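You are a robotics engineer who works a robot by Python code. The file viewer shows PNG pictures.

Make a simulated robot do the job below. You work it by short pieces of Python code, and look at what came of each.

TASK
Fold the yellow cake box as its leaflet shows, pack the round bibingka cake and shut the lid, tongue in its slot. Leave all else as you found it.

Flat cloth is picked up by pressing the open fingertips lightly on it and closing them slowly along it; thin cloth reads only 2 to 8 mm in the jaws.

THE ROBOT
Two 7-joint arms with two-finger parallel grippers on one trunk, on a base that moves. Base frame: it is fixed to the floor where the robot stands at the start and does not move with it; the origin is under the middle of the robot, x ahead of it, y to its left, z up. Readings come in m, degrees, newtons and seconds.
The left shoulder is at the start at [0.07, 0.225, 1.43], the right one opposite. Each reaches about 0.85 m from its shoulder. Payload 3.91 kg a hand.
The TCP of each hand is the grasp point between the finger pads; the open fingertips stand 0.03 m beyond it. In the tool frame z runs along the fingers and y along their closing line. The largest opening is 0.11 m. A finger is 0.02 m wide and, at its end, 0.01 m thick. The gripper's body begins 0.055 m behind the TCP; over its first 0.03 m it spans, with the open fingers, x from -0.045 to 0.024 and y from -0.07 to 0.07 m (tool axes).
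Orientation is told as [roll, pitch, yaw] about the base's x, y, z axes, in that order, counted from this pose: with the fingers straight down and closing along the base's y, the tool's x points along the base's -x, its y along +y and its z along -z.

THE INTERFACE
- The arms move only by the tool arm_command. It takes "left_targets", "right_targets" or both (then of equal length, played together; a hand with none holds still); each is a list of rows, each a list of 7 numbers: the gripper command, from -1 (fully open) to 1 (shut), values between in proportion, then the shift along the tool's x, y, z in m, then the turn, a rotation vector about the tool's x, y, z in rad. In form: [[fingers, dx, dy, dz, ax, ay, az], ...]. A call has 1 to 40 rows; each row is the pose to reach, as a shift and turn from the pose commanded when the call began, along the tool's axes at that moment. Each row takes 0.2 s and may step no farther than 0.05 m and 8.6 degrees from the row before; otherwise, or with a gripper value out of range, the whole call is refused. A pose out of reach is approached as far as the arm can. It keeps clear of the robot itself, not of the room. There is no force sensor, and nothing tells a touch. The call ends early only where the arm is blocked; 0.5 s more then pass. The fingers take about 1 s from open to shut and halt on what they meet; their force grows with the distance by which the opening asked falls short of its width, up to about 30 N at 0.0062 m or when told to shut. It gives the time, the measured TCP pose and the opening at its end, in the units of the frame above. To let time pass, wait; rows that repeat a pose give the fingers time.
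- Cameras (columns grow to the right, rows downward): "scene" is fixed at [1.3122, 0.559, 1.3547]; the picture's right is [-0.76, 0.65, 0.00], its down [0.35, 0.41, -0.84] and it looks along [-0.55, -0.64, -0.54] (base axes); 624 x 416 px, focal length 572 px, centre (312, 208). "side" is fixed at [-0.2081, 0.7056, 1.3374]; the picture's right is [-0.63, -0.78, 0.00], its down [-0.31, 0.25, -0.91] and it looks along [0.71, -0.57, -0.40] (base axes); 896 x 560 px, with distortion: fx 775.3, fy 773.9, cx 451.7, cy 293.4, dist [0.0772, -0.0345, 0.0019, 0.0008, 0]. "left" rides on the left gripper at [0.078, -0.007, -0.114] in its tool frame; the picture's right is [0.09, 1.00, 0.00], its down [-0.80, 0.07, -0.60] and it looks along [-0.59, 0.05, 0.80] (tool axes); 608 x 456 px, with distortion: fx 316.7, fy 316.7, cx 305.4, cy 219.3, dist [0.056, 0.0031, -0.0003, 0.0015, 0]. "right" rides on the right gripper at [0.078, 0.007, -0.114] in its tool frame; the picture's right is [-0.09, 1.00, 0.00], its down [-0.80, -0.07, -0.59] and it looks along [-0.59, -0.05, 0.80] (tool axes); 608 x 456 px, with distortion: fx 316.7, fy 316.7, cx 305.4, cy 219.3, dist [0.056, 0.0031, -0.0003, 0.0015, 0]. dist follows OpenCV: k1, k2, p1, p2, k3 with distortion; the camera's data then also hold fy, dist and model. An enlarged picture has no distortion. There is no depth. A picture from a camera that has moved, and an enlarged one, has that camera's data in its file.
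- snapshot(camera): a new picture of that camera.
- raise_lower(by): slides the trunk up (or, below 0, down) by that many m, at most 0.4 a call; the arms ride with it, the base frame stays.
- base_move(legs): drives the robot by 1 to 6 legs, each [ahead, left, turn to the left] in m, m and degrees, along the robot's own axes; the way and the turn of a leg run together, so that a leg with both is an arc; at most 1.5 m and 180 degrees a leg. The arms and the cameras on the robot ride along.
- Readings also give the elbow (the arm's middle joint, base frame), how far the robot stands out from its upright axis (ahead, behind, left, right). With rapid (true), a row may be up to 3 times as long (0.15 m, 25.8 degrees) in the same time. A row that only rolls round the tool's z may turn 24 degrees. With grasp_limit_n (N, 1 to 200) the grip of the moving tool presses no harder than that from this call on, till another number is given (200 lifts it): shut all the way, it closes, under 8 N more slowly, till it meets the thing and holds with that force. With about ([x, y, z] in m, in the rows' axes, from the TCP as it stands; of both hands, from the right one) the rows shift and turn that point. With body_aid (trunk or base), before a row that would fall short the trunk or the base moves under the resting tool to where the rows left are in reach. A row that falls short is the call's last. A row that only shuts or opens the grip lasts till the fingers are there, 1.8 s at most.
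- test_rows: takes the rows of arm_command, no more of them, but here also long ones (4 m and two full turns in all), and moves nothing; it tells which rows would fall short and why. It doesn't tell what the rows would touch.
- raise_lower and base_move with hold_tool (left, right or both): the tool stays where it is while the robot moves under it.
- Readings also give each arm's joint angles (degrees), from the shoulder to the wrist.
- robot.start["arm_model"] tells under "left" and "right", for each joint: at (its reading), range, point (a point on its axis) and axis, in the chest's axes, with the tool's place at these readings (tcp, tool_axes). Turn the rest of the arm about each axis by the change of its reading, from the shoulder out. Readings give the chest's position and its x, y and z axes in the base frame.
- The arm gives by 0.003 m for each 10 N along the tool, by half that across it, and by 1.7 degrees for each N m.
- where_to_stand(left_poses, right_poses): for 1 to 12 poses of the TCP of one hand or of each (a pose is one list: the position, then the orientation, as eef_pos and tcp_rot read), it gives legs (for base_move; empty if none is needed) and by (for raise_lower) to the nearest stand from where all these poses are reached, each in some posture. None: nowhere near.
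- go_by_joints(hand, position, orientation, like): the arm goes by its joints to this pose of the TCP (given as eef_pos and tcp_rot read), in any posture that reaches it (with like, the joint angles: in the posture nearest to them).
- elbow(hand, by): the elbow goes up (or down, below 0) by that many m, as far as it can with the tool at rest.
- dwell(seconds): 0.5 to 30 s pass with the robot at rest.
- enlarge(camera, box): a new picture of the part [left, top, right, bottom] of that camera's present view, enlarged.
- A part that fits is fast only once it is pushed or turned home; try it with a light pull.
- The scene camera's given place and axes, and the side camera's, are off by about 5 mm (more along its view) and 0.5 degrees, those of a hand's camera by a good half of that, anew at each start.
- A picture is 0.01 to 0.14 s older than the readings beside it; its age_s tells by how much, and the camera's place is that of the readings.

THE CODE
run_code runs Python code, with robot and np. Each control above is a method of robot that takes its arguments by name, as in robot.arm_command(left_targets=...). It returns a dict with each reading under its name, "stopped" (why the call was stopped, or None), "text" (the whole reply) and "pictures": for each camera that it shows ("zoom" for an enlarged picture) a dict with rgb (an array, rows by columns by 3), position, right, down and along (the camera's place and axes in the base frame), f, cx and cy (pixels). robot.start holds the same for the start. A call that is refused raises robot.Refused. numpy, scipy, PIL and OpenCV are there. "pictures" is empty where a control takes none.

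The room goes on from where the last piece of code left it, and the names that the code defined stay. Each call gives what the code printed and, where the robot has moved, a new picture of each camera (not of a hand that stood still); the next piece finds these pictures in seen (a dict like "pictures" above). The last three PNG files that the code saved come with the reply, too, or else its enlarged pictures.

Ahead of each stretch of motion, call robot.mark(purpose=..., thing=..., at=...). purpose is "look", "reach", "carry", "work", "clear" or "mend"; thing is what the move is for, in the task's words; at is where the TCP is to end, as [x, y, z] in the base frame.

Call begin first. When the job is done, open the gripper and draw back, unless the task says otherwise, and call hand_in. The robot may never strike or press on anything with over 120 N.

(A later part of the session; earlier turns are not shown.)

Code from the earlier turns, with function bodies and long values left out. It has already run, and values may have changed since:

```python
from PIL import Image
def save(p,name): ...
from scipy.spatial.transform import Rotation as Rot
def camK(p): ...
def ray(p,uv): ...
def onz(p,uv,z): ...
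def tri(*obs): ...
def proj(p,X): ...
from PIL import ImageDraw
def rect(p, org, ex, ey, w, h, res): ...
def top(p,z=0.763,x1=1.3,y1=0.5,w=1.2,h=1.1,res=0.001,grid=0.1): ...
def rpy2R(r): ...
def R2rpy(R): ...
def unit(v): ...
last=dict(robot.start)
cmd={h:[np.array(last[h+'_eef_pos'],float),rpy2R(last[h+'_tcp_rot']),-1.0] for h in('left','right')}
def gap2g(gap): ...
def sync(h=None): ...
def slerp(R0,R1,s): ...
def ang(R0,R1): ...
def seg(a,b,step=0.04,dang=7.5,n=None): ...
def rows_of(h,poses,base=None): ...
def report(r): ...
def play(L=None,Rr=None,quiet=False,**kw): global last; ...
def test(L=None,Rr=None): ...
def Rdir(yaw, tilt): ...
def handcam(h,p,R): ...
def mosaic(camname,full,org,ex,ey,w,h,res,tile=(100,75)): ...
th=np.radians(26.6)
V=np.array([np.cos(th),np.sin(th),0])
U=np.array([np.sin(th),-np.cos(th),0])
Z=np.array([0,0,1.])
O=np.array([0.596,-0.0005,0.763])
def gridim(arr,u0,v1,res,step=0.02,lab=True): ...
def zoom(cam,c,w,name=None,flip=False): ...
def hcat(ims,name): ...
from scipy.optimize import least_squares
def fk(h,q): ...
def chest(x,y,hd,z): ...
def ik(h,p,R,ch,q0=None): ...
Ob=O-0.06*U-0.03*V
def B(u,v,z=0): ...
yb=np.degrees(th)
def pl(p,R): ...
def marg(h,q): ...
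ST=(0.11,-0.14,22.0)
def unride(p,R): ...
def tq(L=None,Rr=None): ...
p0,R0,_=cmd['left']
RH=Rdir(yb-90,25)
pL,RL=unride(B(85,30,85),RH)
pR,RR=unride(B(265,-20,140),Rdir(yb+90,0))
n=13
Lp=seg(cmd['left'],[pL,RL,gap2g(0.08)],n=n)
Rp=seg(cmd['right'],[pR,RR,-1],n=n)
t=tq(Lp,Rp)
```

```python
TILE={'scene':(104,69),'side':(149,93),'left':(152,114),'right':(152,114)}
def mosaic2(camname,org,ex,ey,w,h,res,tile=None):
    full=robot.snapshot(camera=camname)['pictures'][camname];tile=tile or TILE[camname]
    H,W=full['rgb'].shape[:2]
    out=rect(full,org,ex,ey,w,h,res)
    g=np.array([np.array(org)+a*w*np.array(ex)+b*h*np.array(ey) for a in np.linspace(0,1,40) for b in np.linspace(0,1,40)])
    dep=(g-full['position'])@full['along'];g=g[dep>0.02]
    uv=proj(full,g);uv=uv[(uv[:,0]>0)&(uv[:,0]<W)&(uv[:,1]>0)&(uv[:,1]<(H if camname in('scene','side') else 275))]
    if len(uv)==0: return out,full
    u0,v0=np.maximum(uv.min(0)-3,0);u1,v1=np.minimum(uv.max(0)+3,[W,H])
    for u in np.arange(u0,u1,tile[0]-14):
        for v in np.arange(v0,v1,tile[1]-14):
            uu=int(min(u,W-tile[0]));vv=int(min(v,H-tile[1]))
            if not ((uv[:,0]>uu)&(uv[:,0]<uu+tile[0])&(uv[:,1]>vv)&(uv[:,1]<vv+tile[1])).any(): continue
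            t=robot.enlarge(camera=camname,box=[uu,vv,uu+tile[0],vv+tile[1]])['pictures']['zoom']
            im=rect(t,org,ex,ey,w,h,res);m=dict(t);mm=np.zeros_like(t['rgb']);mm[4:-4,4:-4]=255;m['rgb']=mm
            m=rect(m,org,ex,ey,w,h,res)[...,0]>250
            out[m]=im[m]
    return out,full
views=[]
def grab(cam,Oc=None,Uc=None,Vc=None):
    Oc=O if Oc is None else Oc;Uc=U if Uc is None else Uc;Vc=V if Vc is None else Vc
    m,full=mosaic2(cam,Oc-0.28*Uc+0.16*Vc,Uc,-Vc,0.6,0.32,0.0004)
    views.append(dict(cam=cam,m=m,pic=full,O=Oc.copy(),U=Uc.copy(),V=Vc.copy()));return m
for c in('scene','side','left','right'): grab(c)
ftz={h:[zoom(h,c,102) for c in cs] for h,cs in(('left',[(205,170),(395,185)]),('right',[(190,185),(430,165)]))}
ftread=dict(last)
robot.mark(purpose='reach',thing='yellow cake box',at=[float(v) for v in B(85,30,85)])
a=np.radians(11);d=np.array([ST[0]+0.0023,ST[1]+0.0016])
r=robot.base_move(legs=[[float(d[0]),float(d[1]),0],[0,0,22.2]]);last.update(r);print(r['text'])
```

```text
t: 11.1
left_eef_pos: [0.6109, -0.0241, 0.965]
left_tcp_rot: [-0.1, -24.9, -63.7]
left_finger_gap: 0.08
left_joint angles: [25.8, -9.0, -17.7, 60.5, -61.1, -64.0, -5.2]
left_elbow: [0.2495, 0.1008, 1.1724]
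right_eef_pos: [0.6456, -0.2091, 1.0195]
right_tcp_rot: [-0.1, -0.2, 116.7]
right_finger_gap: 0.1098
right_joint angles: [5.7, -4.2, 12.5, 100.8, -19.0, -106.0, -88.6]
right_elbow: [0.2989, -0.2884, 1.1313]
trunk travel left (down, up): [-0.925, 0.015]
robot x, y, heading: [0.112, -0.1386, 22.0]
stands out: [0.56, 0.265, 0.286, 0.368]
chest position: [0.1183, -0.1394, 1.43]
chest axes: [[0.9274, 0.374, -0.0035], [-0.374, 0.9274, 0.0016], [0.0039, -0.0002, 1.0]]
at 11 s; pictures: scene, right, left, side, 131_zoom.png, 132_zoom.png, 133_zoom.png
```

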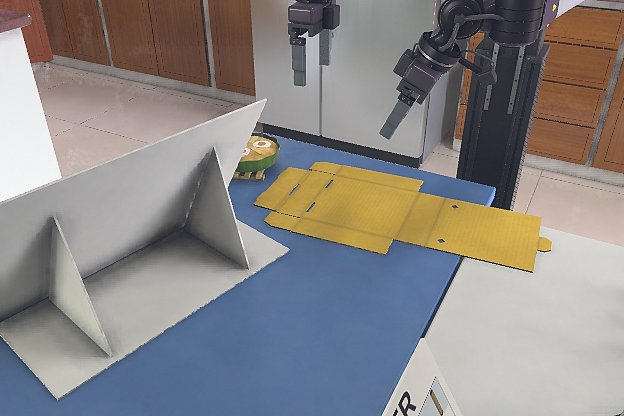

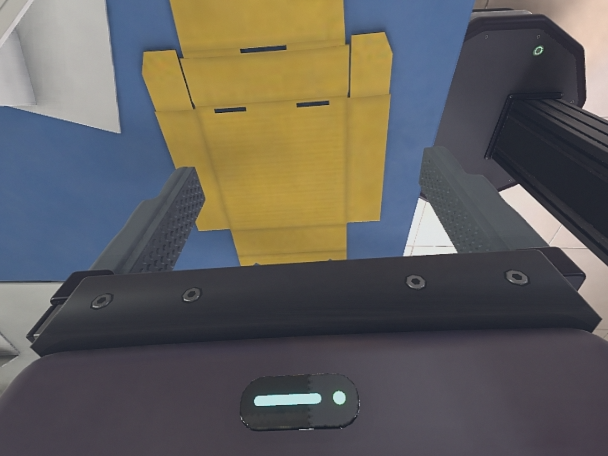

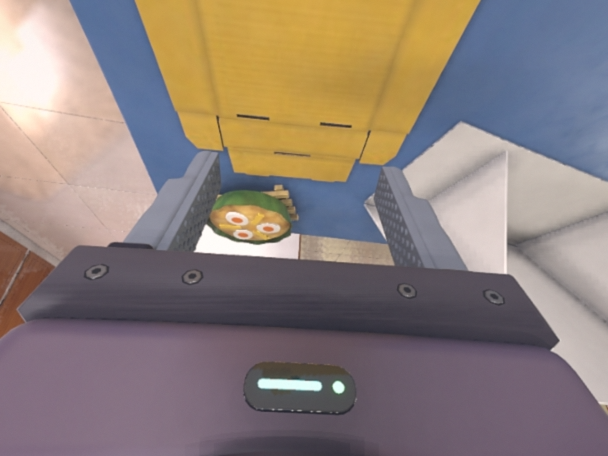

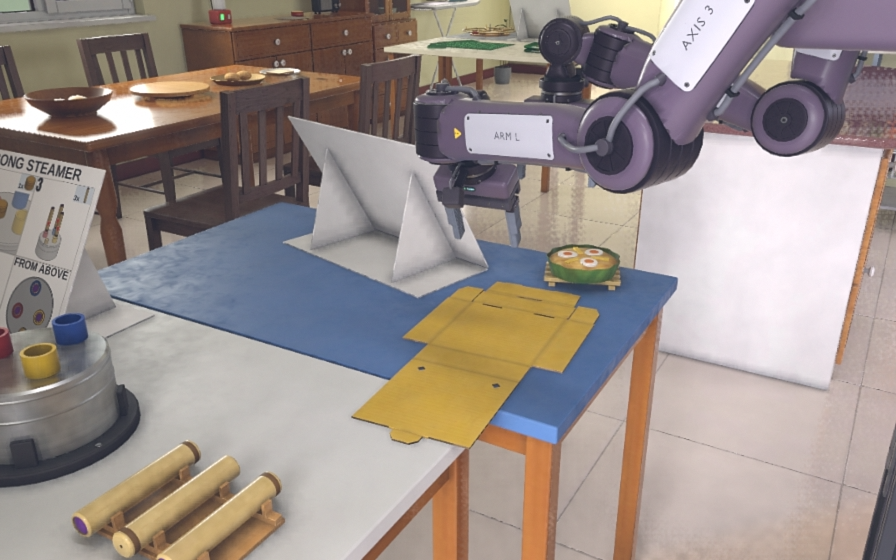

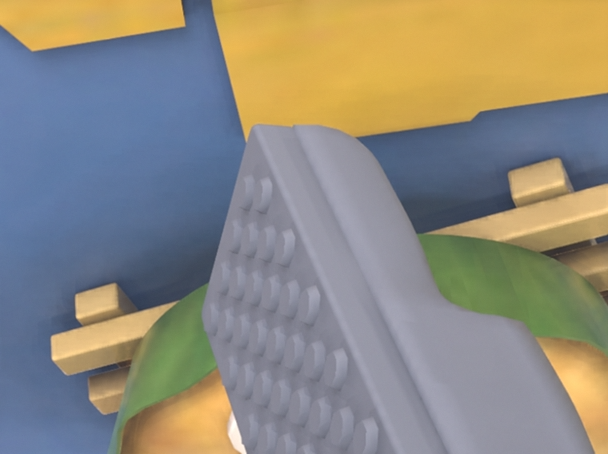

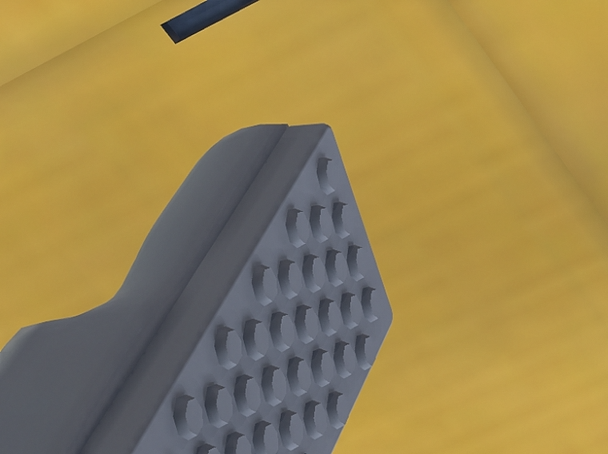

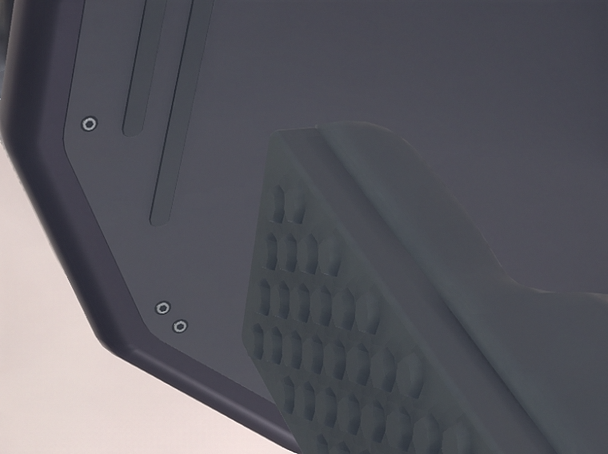

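```python
for c in('left','right'): grab(c)
robot.mark(purpose='reach',thing='yellow cake box',at=[float(v) for v in B(85,30,85)])
r=robot.raise_lower(by=-0.12);last.update(r);sync();report(r)
for c in('left','right'): grab(c)
Image.fromarray(np.vstack([np.array(gridim(v['m'],-0.28,0.16,0.0004))[:,600:] for v in views[2:4]])).save('a.png')
Image.fromarray(np.vstack([np.array(gridim(v['m'],-0.28,0.16,0.0004))[:,600:] for v in views[4:6]])).save('b.png')
Image.fromarray(np.vstack([np.array(gridim(v['m'],-0.28,0.16,0.0004))[:,600:] for v in views[6:8]])).save('c.png')
```

```text
t 13.1 stopped None
left [ 0.6104 -0.0237  0.8454] [-0.1, -25.0, -63.6] gap 0.08 err mm [0. 0. 0.] deg 0.0 [25.9, -9.0, -17.7, 60.5, -61.3, -64.0, -4.9]
right [ 0.6451 -0.2073  0.9002] [-0.2, -0.2, 116.7] gap 0.1098 err mm [0. 0. 0.] deg 0.0 [5.9, -4.2, 12.5, 100.7, -18.8, -106.1, -88.8]
at 13 s; pictures: scene, right, left, side, a.png, b.png, c.png
```

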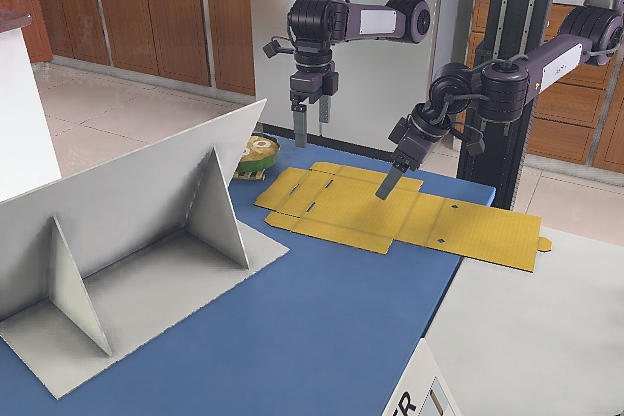

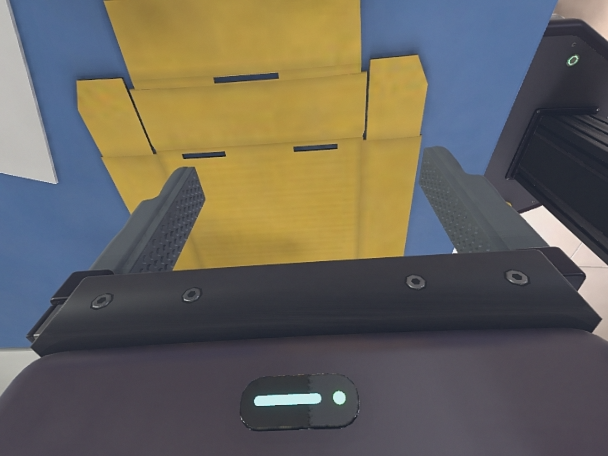

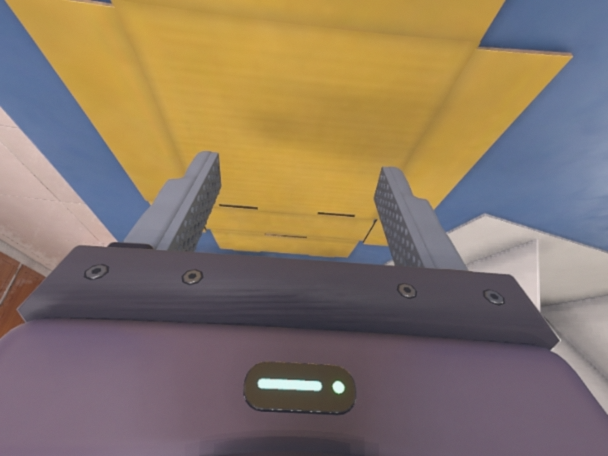

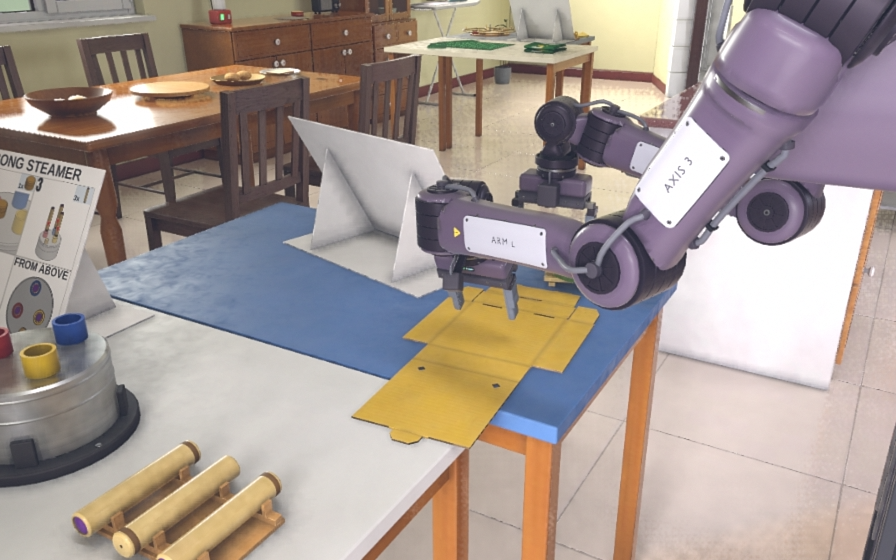

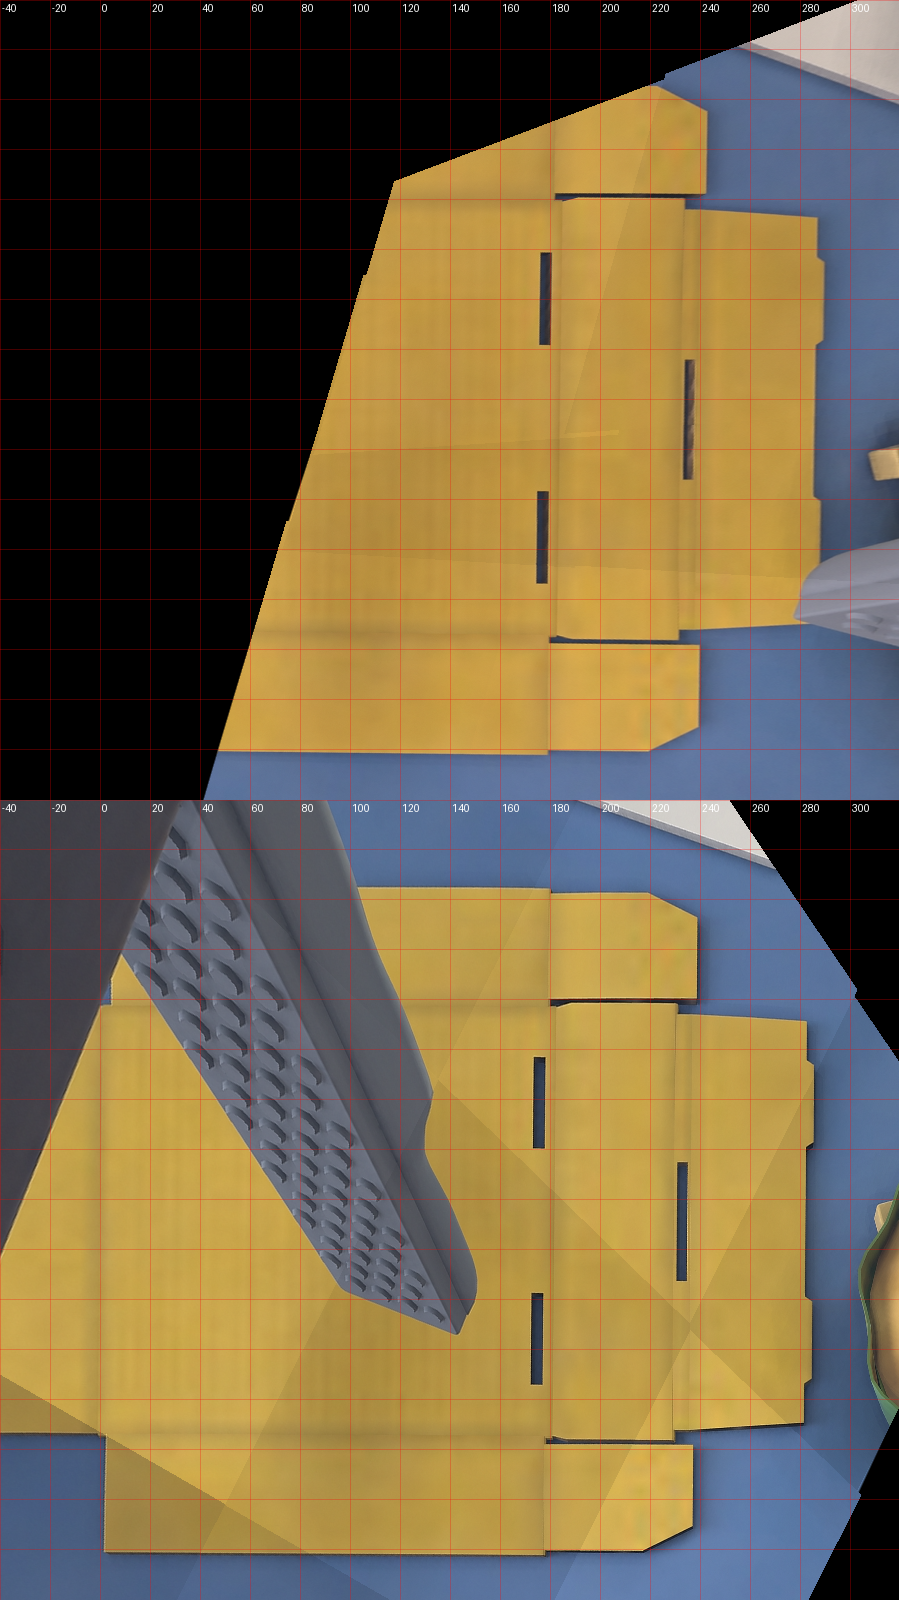

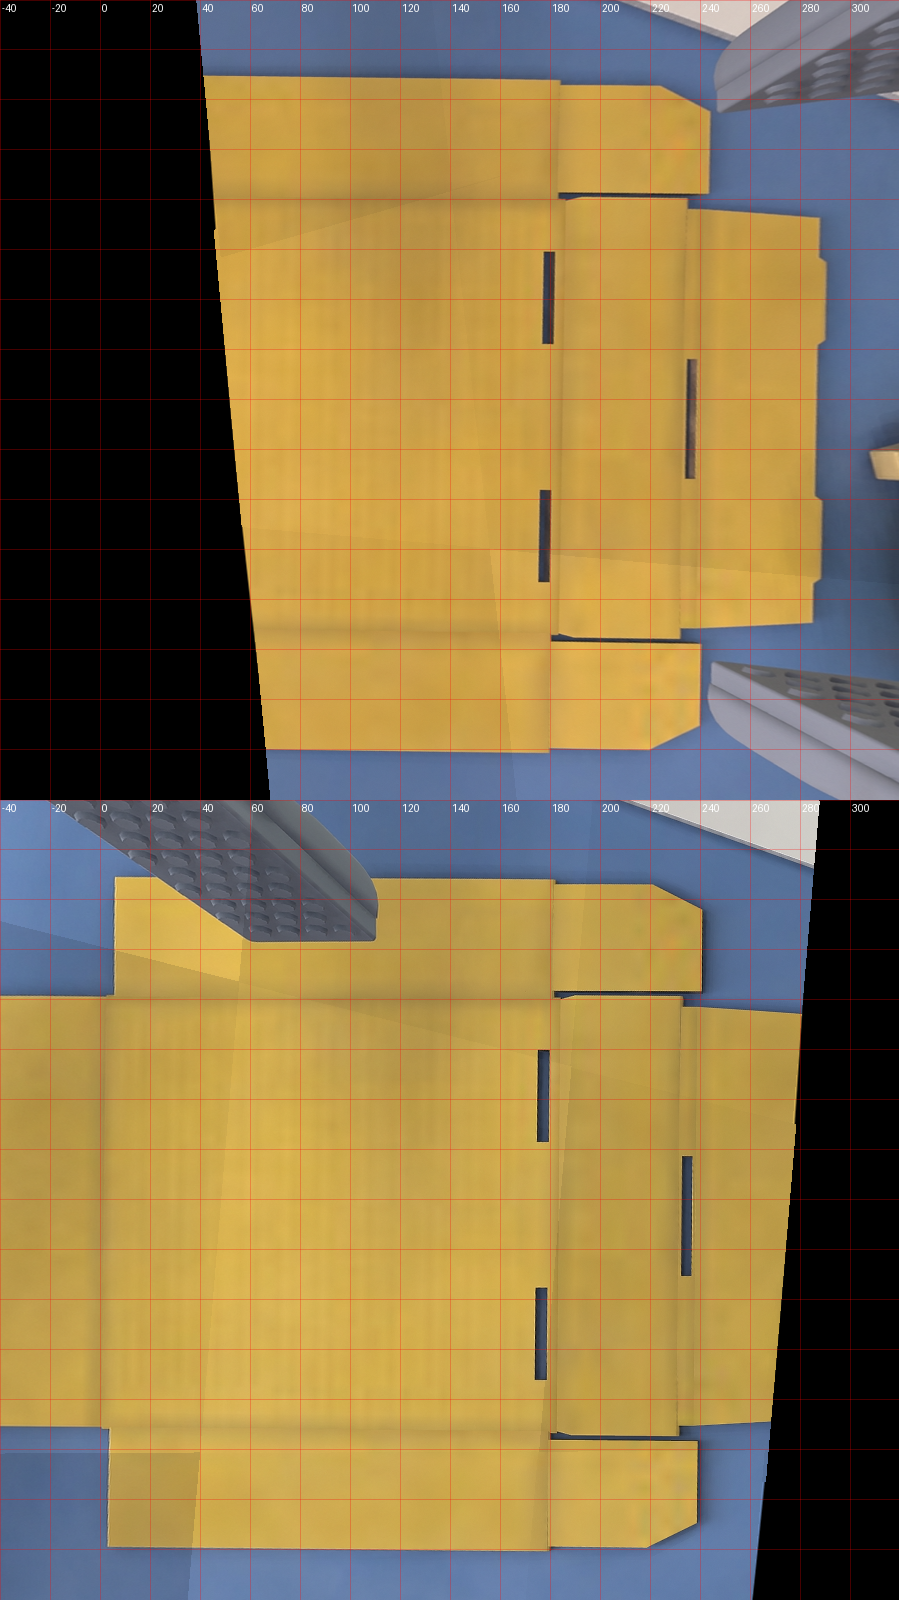

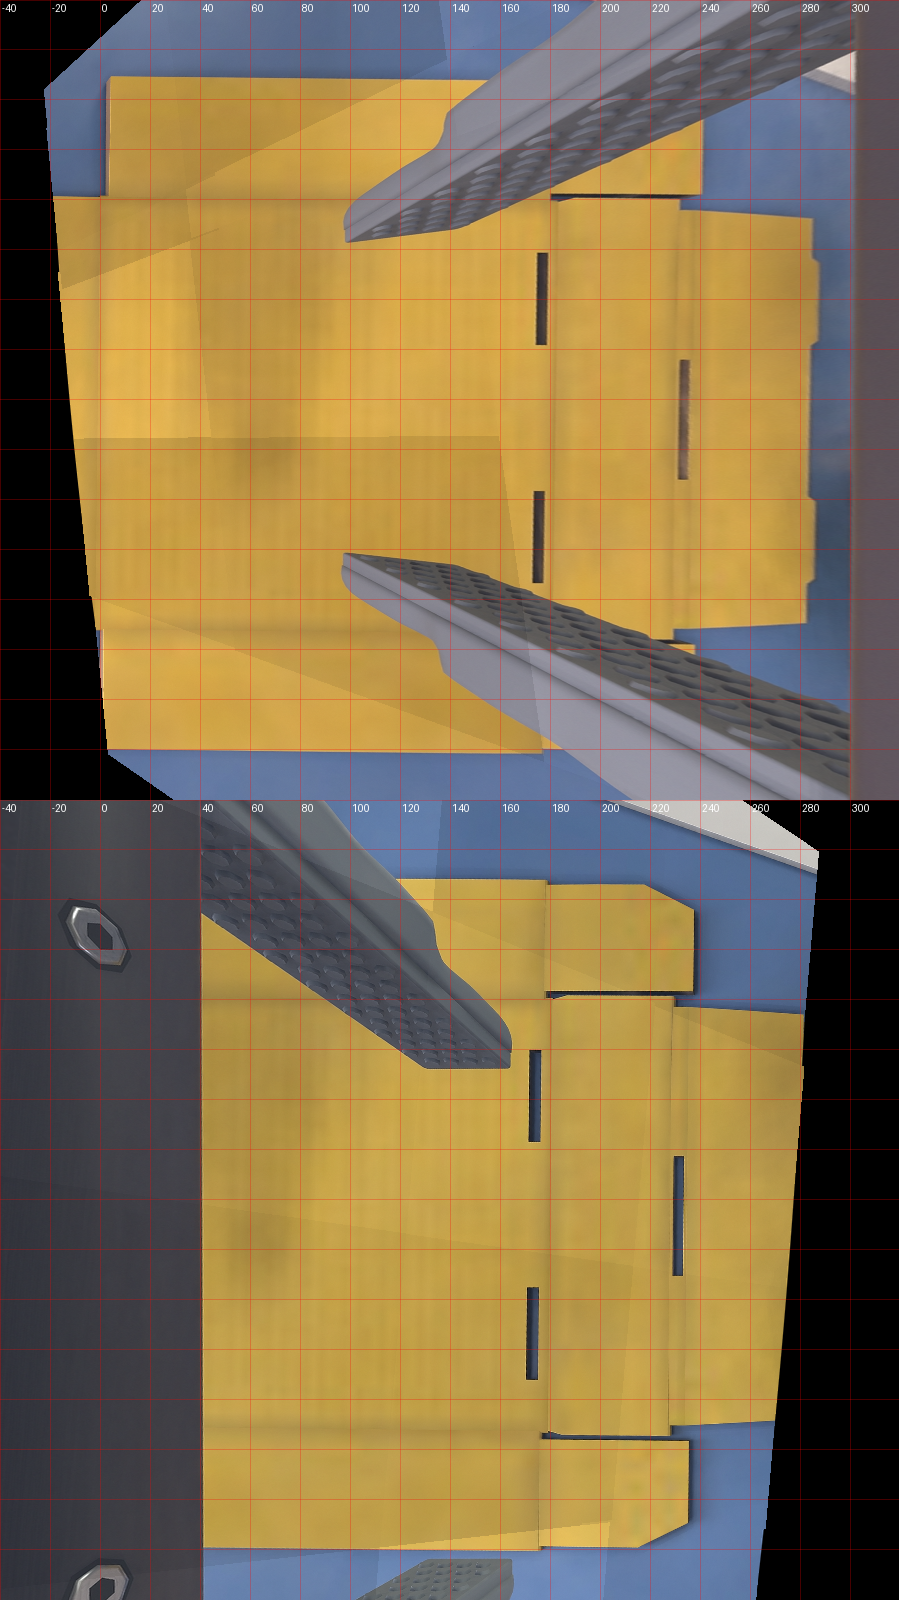

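```python
from scipy.ndimage import map_coordinates,gaussian_filter
def yel(m):
    m=m.astype(float);return (0.5*(m[...,0]+m[...,1])-m[...,2])
# model edges (u0,v0,u1,v1, outward normal)
ED=[]
for s in(1,-1):
    ED+=[(5,134*s,172,134*s,0,s),(0,92*s,0,130*s,-1,0),(236,92*s,236,119*s,1,0),(180,132.2*s,213,132.2*s,0,s),(283.1,35*s,283.1,60*s,1,0),(-230,86.3*s,-8,86.3*s,0,s),(-235,34*s,-235,83*s,-1,0),
         (170.8,32*s,170.8,63*s,1,0),(175.4,32*s,175.4,63*s,-1,0)]
ED+=[(280.2,-26,280.2,26,1,0),(228.5,-21,228.5,21,1,0),(232.7,-21,232.7,21,-1,0)]
def find_edges(vw,du,dv,rot,srch=3.5):
    Y=gaussian_filter(yel(vw['m']),0.8);valid=vw['m'].sum(2)>0;out=[]
    c,s=np.cos(np.radians(rot)),np.sin(np.radians(rot))
    for u0,v0,u1,v1,nu,nv in ED:
        for t in np.linspace(0,1,max(3,int(np.hypot(u1-u0,v1-v0)/14))):
            u=u0+(u1-u0)*t;v=v0+(v1-v0)*t
            k=np.arange(-srch,srch,0.1);uu=u+nu*k;vv=v+nv*k
            a=du+c*(uu-170)-s*vv+170;b=dv+s*(uu-170)+c*vv
            col=(a+280)/0.4;row=(160-b)/0.4
            if map_coordinates(valid.astype(float),[row,col],order=1).min()<1: continue
            y=map_coordinates(Y,[row,col],order=1);g=-np.gradient(y);i=int(np.argmax(g))
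            if g[i]<3.5 or i<3 or i>len(k)-4: continue
            out.append(((u,v),(nu,nv),vw['O']+(a[i]*vw['U']+b[i]*vw['V'])/1000,k[i]))
    return out
init=[(2.3,-1.5,-0.2),(-2.5,1.5,-0.2),(4,-7.5,-0.7),(2,-8.5,-0.5),(5,-7.5,-0.7),(3.8,-6,-0.5),(3,-7.5,-0.6),(0.4,-6,-0.5)]
for vw,i in zip(views,init):
    vw['e']=find_edges(vw,*i);print(vw['cam'],len(vw['e']),np.std([e[3] for e in vw['e']]).round(2))
hcat([z['rgb'] for z in ftz['left']],'a.png');hcat([z['rgb'] for z in ftz['right']],'b.png')
zs1=zoom('scene',(385,180),104);zs2=zoom('scene',(312,120),104);zs3=zoom('side',(485,300),149)
hcat([zs1['rgb'],zs2['rgb'],zs3['rgb']],'c.png');csread=dict(last)
```

```text
scene 57 0.42
side 56 0.44
left 18 0.71
right 32 0.25
left 32 0.98
right 37 0.56
left 25 0.55
right 21 0.21
at 13 s; pictures: a.png, b.png
```

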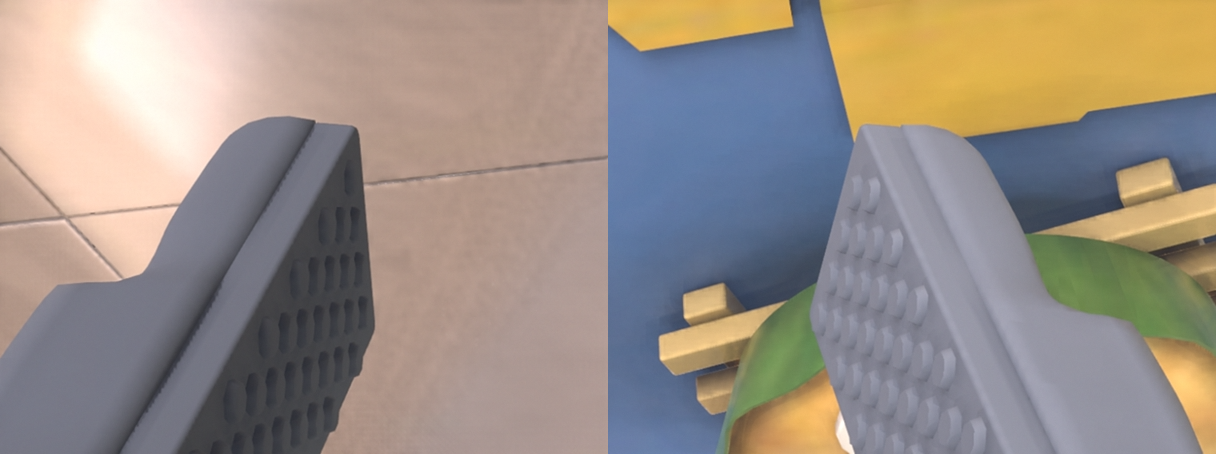

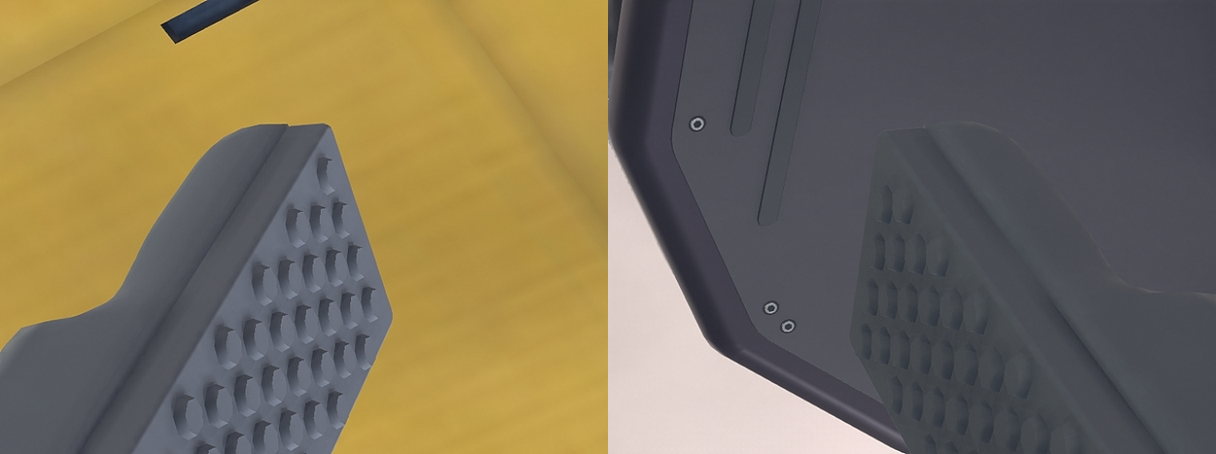

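```python
def Rc(p): return np.stack([p['right'],p['down'],p['along']],1).astype(float)
CAL={c:np.zeros(6) for c in('scene','side','left','right')}
def cor(p,cam,x=None):
    x=CAL[cam] if x is None else x
    q=dict(p);R=Rc(p);q['position']=np.array(p['position'])+R@x[:3]/1000
    R2=R@Rot.from_rotvec(np.radians(x[3:])).as_matrix()
    q['right'],q['down'],q['along']=R2[:,0],R2[:,1],R2[:,2];return q
FT={'left':[(0,(358,125),(10,-40,30)),(0,(375,331),(-10,-40,30)),(1,(253,124),(10,40,30)),(1,(202,322),(-10,40,30))],
    'right':[(0,(329,122),(10,-54.9,30)),(0,(394,318),(-10,-54.9,30)),(1,(271,129),(10,54.9,30)),(1,(240,341),(-10,54.9,30))]}
cams=['scene','side','left','right']
for vw in views:
    R=Rc(vw['pic']);vw['d']=np.array([R.T@unit(e[2]-vw['pic']['position']) for e in vw['e']])
    vw['uv']=np.array([e[0] for e in vw['e']],float);vw['n']=np.array([e[1] for e in vw['e']],float)
def resid(x,show=False):
    ou,ov,oz,rot=x[:4];t=th+np.radians(rot);Vn=np.array([np.cos(t),np.sin(t),0]);Un=np.array([np.sin(t),-np.cos(t),0]);On=O+(ou*U+ov*V+oz*Z)/1000
    cal={c:x[4+6*i:10+6*i] for i,c in enumerate(cams)};res=[]
    for c in cams:
        s=(5,0.5) if c in('scene','side') else (3,0.3);res+=list(cal[c][:3]/s[0])+list(cal[c][3:]/s[1])
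    for k,vw in enumerate(views):
        nz=x[28+6*k:34+6*k];res+=list(nz[:3]/0.4)+list(nz[3:]/0.1)
        q=cor(vw['pic'],vw['cam'],cal[vw['cam']]+(nz if k>1 else 0));D=vw['d']@Rc(q).T;X=q['position']+D*((On[2]-q['position'][2])/D[:,2])[:,None]
        uv=np.stack([(X-On)@Un,(X-On)@Vn],1)*1000;e=((uv-vw['uv'])*vw['n']).sum(1);res+=list(e/0.5)
        if show: print(vw['cam'],e.std().round(2),nz.round(2))
    for h in FT:
        p=np.array(ftread[h+'_eef_pos']);R=rpy2R(ftread[h+'_tcp_rot'])
        for i,uv,X in FT[h]:
            e=proj(cor(ftz[h][i],h,cal[h]),p+R@np.array(X)/1000)[0]-uv;res+=list(e/5)
            if show: print(h,e.round(1))
    return np.array(res)
s=least_squares(resid,np.r_[2,-6,0,-0.5,np.zeros(24+6*len(views))],loss='soft_l1');resid(s.x,True)
print(s.x[:4]);
for i,c in enumerate(cams): CAL[c]=s.x[4+6*i:10+6*i].copy();print(c,CAL[c])
cov=np.linalg.inv(s.jac.T@s.jac);print('sd',np.sqrt(np.diag(cov))[:4])
fit0=s.x[:4].copy()
```

```text
scene 0.25 [ 0.  0. -0.  0.  0.  0.]
side 0.27 [-0. -0. -0. -0.  0. -0.]
left 0.19 [-0.01 -0.23 -0.11  0.08 -0.   -0.01]
right 0.14 [-0.13  0.07 -0.08 -0.01 -0.06  0.03]
left 0.18 [ 0.03 -0.29 -0.94  0.11  0.01 -0.04]
right 0.45 [ 0.12 -0.08  0.13 -0.05  0.05 -0.  ]
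left 0.17 [ 0.02  0.16  0.07 -0.1  -0.01  0.06]
right 0.17 [ 0.02 -0.43 -1.17  0.31  0.01 -0.04]
left [19.7  2.5]
left [18.5  7.4]
left [-41.4  -2.4]
left [-41.5  -0.8]
right [ 4.  -2.5]
right [5.5 4.3]
right [-5.4 -0.6]
right [-4.9  5.7]
[ 0.0665 -2.0608 -0.6851 -0.4685]
scene [1.4533 1.3507 1.5731 0.0755 0.0691 0.2139]
side [0.9048 2.4931 6.0862 0.0786 0.2217 0.0986]
left [ 3.339  -1.8858 -0.7851  0.1047  0.098  -0.2655]
right [-1.9331  0.0767  2.689  -0.3273 -0.0839 -0.0665]
sd [0.6237 0.6208 0.5937 0.1199]
at 13 s; pictures: none, as the robot has not moved
```

```python
FT0={h:list(v) for h,v in FT.items()}
def res2(x,show=False):
    FT['left']=[(i,uv,(X[0],np.sign(X[1])*x[-1],X[2])) for i,uv,X in FT0['left']]
    return resid(x[:-1],show)
s=least_squares(res2,np.r_[s.x,41.5],loss='soft_l1');res2(s.x,True);print(s.x[:4],s.x[-1])
for i,c in enumerate(cams): CAL[c]=s.x[4+6*i:10+6*i].copy();print(c,CAL[c])
fit0=s.x[:4].copy()
def setframe(org,thdeg):
    global Ob,U,V,yb
    yb=thdeg;t=np.radians(yb);V=np.array([np.cos(t),np.sin(t),0]);U=np.array([np.sin(t),-np.cos(t),0]);Ob=np.array(org,float)
U0,V0=U.copy(),V.copy()
o=O+(fit0[0]*U+fit0[1]*V)/1000;o[2]=0.76
setframe(o,26.6+fit0[3]);print(Ob,yb)
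def toB(p): 
    d=(np.array(p)-Ob)*1000;return np.array([d@U,d@V,d[2]]).round(1)
for h in('left','right'): print(h,toB(last[h+'_eef_pos']))
def dot(z,cam,pts,col=(255,0,0)):
    im=Image.fromarray(z['rgb']);d=ImageDraw.Draw(im)
    for u,v in proj(cor(z,cam),pts): d.ellipse([u-2,v-2,u+2,v+2],fill=col)
    return np.array(im)
def tips(h,rd=None):
    rd=rd or last;p=np.array(rd[h+'_eef_pos']);R=rpy2R(rd[h+'_tcp_rot']);g=rd[h+'_finger_gap']*500
    return [p+R@np.array([a,b*(g+c),30])/1000 for a in(10,-10) for b in(1,-1) for c in(0,10)]
hcat([dot(zs1,'scene',tips('left')),dot(zs2,'scene',tips('right')),dot(zs3,'side',tips('left'))],'c.png')
```

```text
scene 0.25 [ 0. -0. -0.  0.  0. -0.]
side 0.27 [-0.  0. -0.  0. -0. -0.]
left 0.17 [-0.   -0.14 -0.03  0.06 -0.01 -0.01]
right 0.15 [ 0.    0.12 -0.17 -0.03 -0.04  0.01]
left 0.18 [ 0.1  -0.32 -0.5   0.1   0.04 -0.04]
right 0.44 [ 0.16  0.11  0.25 -0.1   0.07  0.  ]
left 0.17 [ 0.19  0.13  0.43 -0.1   0.03  0.05]
right 0.18 [ 0.1  -0.3  -1.05  0.17  0.03 -0.03]
left [-0.9  0.1]
left [-0.8  3.3]
left [0.3 0.6]
left [-2.1 -0.3]
right [ 2.8 -4.3]
right [4.1 2. ]
right [-10.1  -1.3]
right [-9.4  4.3]
[-0.8204 -2.6748  0.1667 -0.4277] 43.072491765302544
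scene [2.9336 0.5506 1.2107 0.0739 0.0454 0.1919]
side [1.8087 2.1846 4.7739 0.0797 0.1865 0.0823]
left [ 2.2908 -1.5841 -2.5366  0.1038  0.1359 -0.2551]
right [-1.8294  0.0114  2.2579 -0.4182 -0.0358 -0.0904]
[ 0.5932 -0.001   0.76  ] 26.172292491930737
left [28.   5.4 85.4]
right [208.1 -44.5 140.2]
at 13 s; pictures: none, as the robot has not moved
```

View /workdir/runs/start0/c.png

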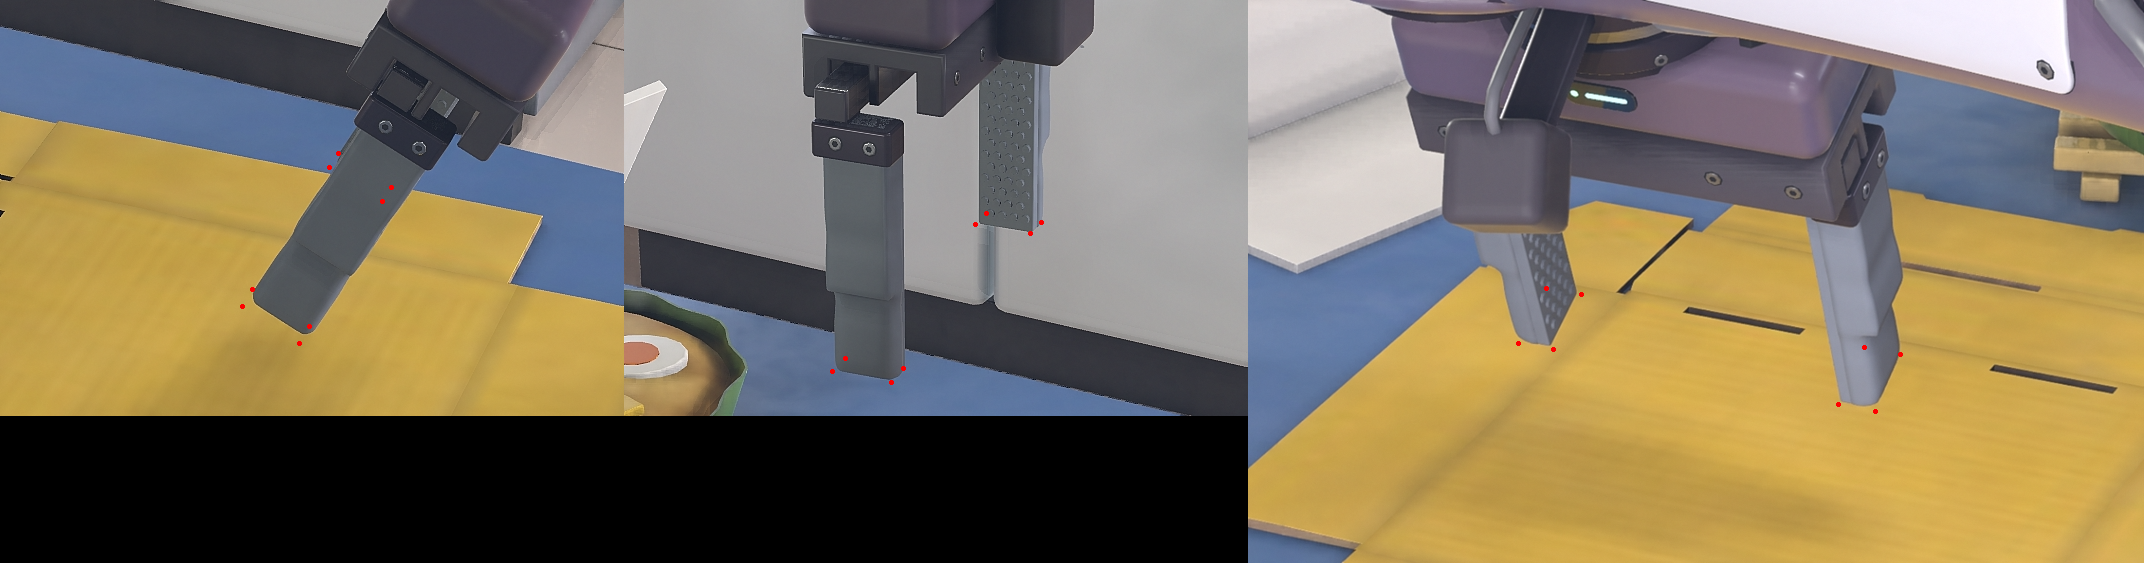

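```python
def tcp_for(pt,R,tool): return np.array(pt)-R@np.array(tool,float)/1000
RH=Rdir(yb-90,30);gH=gap2g(0.07)
sync()
a=[tcp_for(B(60,0,15),RH,(10,0,30)),RH,gH];b=[tcp_for(B(60,0,1.0),RH,(10,0,30)),RH,gH]
Lp=seg(cmd['left'],a,step=0.025)+seg(a,b,step=0.005)
print(tq(Lp))
robot.mark(purpose='reach',thing='yellow cake box',at=[float(v) for v in b[0]])
r=play(Lp)
print(toB(np.array(r['left_eef_pos'])+rpy2R(r['left_tcp_rot'])@np.array([0.01,0,0.03])))
z=zoom('scene',(385,200),104,'a.png')
```

```text
every row is in reach
t 14.4 stopped None
left [ 0.6176 -0.0496  0.7933] [-0.2, -29.9, -63.7] gap 0.0701 err mm [ 0.7 -0.5  1.3] deg 0.2 [27.0, -8.8, -23.2, 49.3, -49.0, -50.2, -15.1]
right [ 0.6452 -0.2093  0.8997] [-0.1, -0.1, 116.7] gap 0.1098 err mm [ 0.1 -2.  -0.5] deg 0.1 [5.7, -4.2, 12.4, 100.8, -18.8, -106.0, -88.7]
[60.7  0.3  2.3]
at 14 s; pictures: scene, left, side, a.png
```

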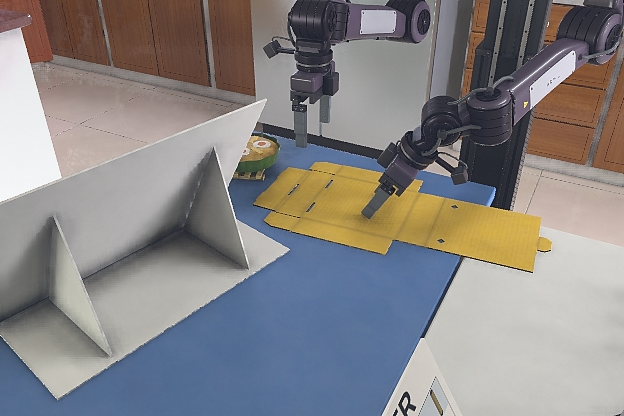

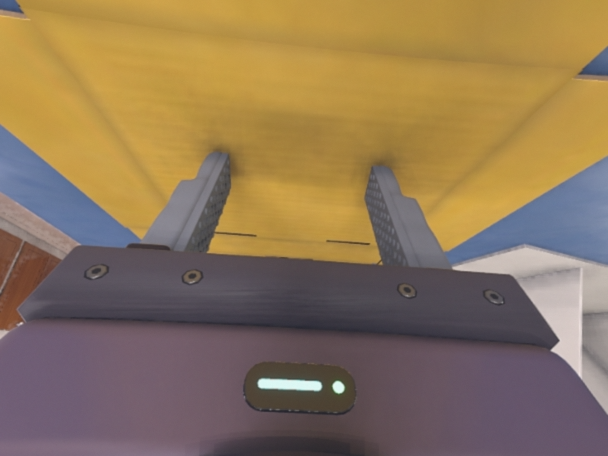

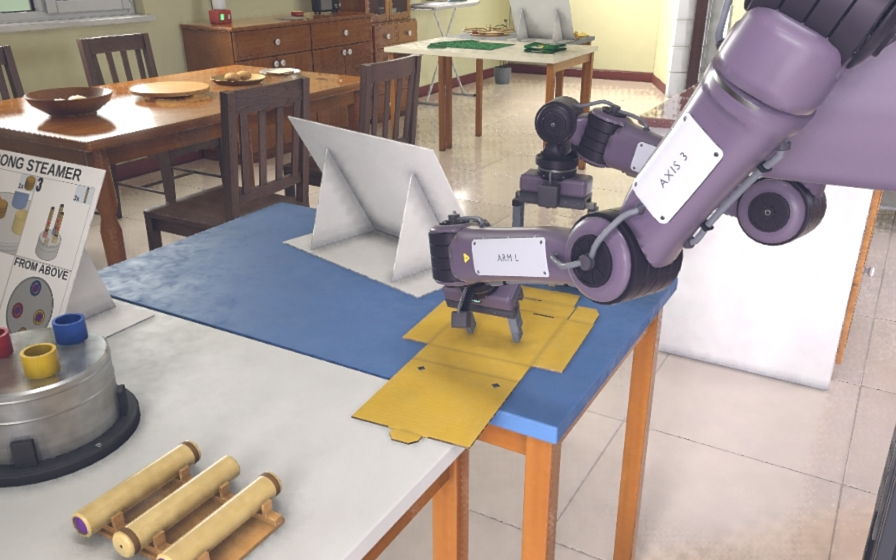

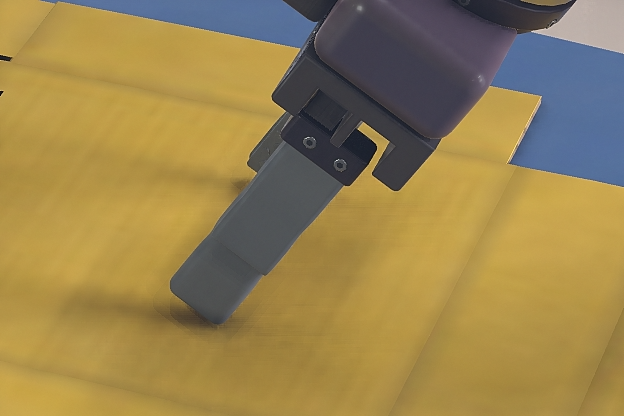

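```python
sync('right')
a=[tcp_for(B(58,-1,0.2),RH,(10,0,30)),RH,gH];b=[tcp_for(B(0,-30,0.2),RH,(10,0,30)),RH,gH]
Lp=[a]+seg(a,b,n=7)
def Rroll(yaw,roll): # hand upright, turned about its own x
    return Rdir(yaw,0)@Rot.from_euler('x',roll,degrees=True).as_matrix()
Rf=Rroll(yb+90,-4); print('tool y',Rf[:,1]@V,Rf[2,1],'tool z.V',Rf[:,2]@V)
Rp=seg(cmd['right'],[B(85,55,85),Rf,-1],n=8)
t=tq(Lp,Rp);print(t)
if 'every row' in t:
    robot.mark(purpose='carry',thing='yellow cake box',at=[float(v) for v in b[0]])
    r=play(Lp,Rp)
```

```text
tool y -0.9975640502598242 0.06975647374412529 tool z.V -0.0697564737441253
every row is in reach
t 17.0 stopped None
left [ 0.565  -0.0083  0.7932] [-0.1, -30.2, -63.6] gap 0.07 err mm [1.5 0.2 2. ] deg 0.3 [17.2, -1.8, -19.6, 65.2, -58.4, -52.4, -9.8]
right [ 0.6807 -0.0527  0.845 ] [3.7, 0.2, 116.4] gap 0.1098 err mm [0.6 0.3 0. ] deg 0.4 [25.2, -4.6, -7.0, 65.7, -12.6, -95.1, -73.5]
at 17 s; pictures: scene, right, left, side
```

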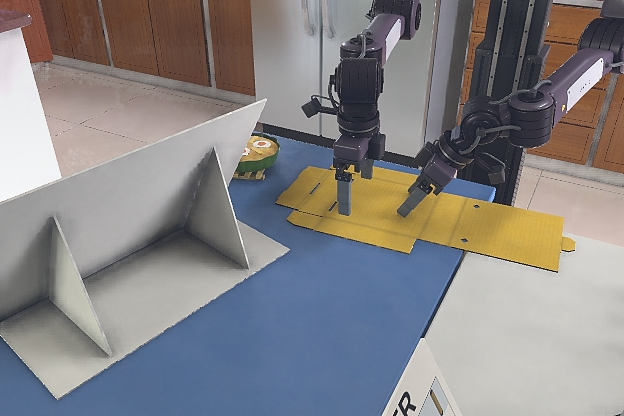

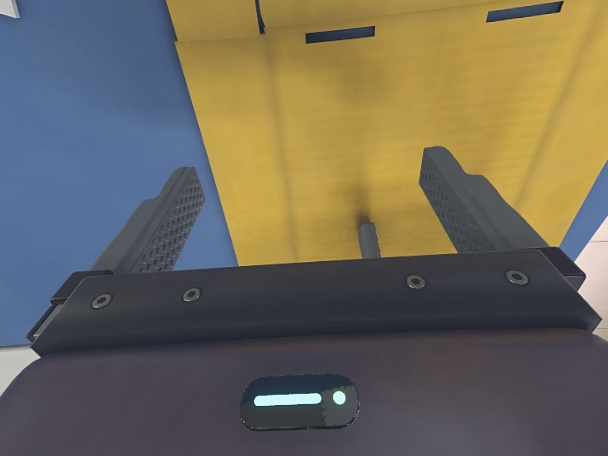

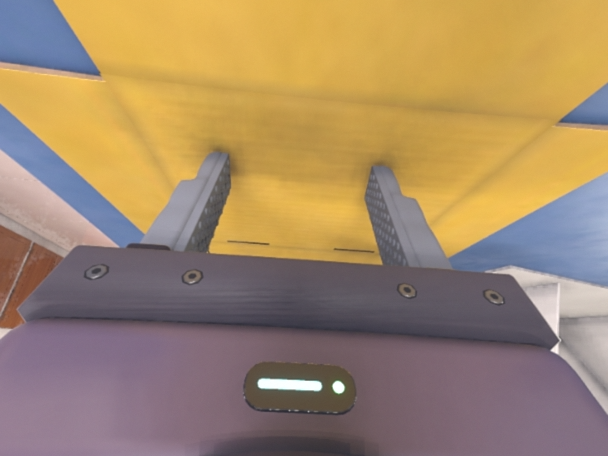

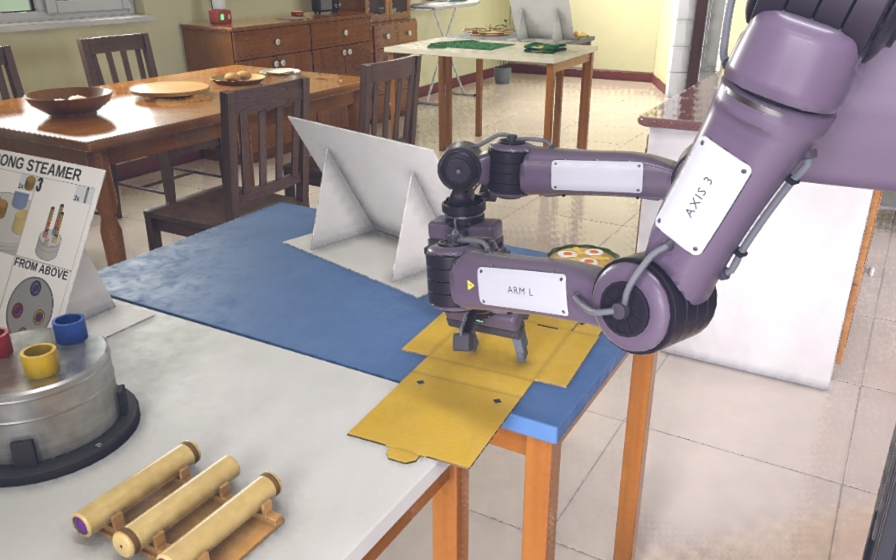

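```python
def snap(cam): return cor(robot.snapshot(camera=cam)['pictures'][cam],cam)
def mos(camname,org,ex,ey,w,h,res,tile=None):
    full=snap(camname);tile=tile or TILE[camname]
    H,W=full['rgb'].shape[:2]
    out=rect(full,org,ex,ey,w,h,res)
    g=np.array([np.array(org)+a*w*np.array(ex)+b*h*np.array(ey) for a in np.linspace(0,1,40) for b in np.linspace(0,1,40)])
    dep=(g-full['position'])@full['along'];g=g[dep>0.02]
    if len(g)==0: return out
    uv=proj(full,g);uv=uv[(uv[:,0]>0)&(uv[:,0]<W)&(uv[:,1]>0)&(uv[:,1]<(H if camname in('scene','side') else 275))]
    if len(uv)==0: return out
    u0,v0=np.maximum(uv.min(0)-3,0);u1,v1=np.minimum(uv.max(0)+3,[W,H])
    for u in np.arange(u0,u1,tile[0]-14):
        for v in np.arange(v0,v1,tile[1]-14):
            uu=int(min(u,W-tile[0]));vv=int(min(v,H-tile[1]))
            if not ((uv[:,0]>uu)&(uv[:,0]<uu+tile[0])&(uv[:,1]>vv)&(uv[:,1]<vv+tile[1])).any(): continue
            t=cor(robot.enlarge(camera=camname,box=[uu,vv,uu+tile[0],vv+tile[1]])['pictures']['zoom'],camname)
            im=rect(t,org,ex,ey,w,h,res);m=dict(t);mm=np.zeros_like(t['rgb']);mm[4:-4,4:-4]=255;m['rgb']=mm
            m=rect(m,org,ex,ey,w,h,res)[...,0]>250
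            out[m]=im[m]
    return out
def plan(cam,z=3.1): return mos(cam,B(-280,160,z),U,-V,0.6,0.32,0.0004)
Ob_start=Ob.copy();yb_start=yb
setframe(B(-46,-24,0),yb)
ms={c:plan(c) for c in('scene','side','right')}
for c,n in zip(ms,'abc'): gridim(ms[c],-0.28,0.16,0.0004).save(n+'.png')
```

```text
at 17 s; pictures: a.png, b.png, c.png
```

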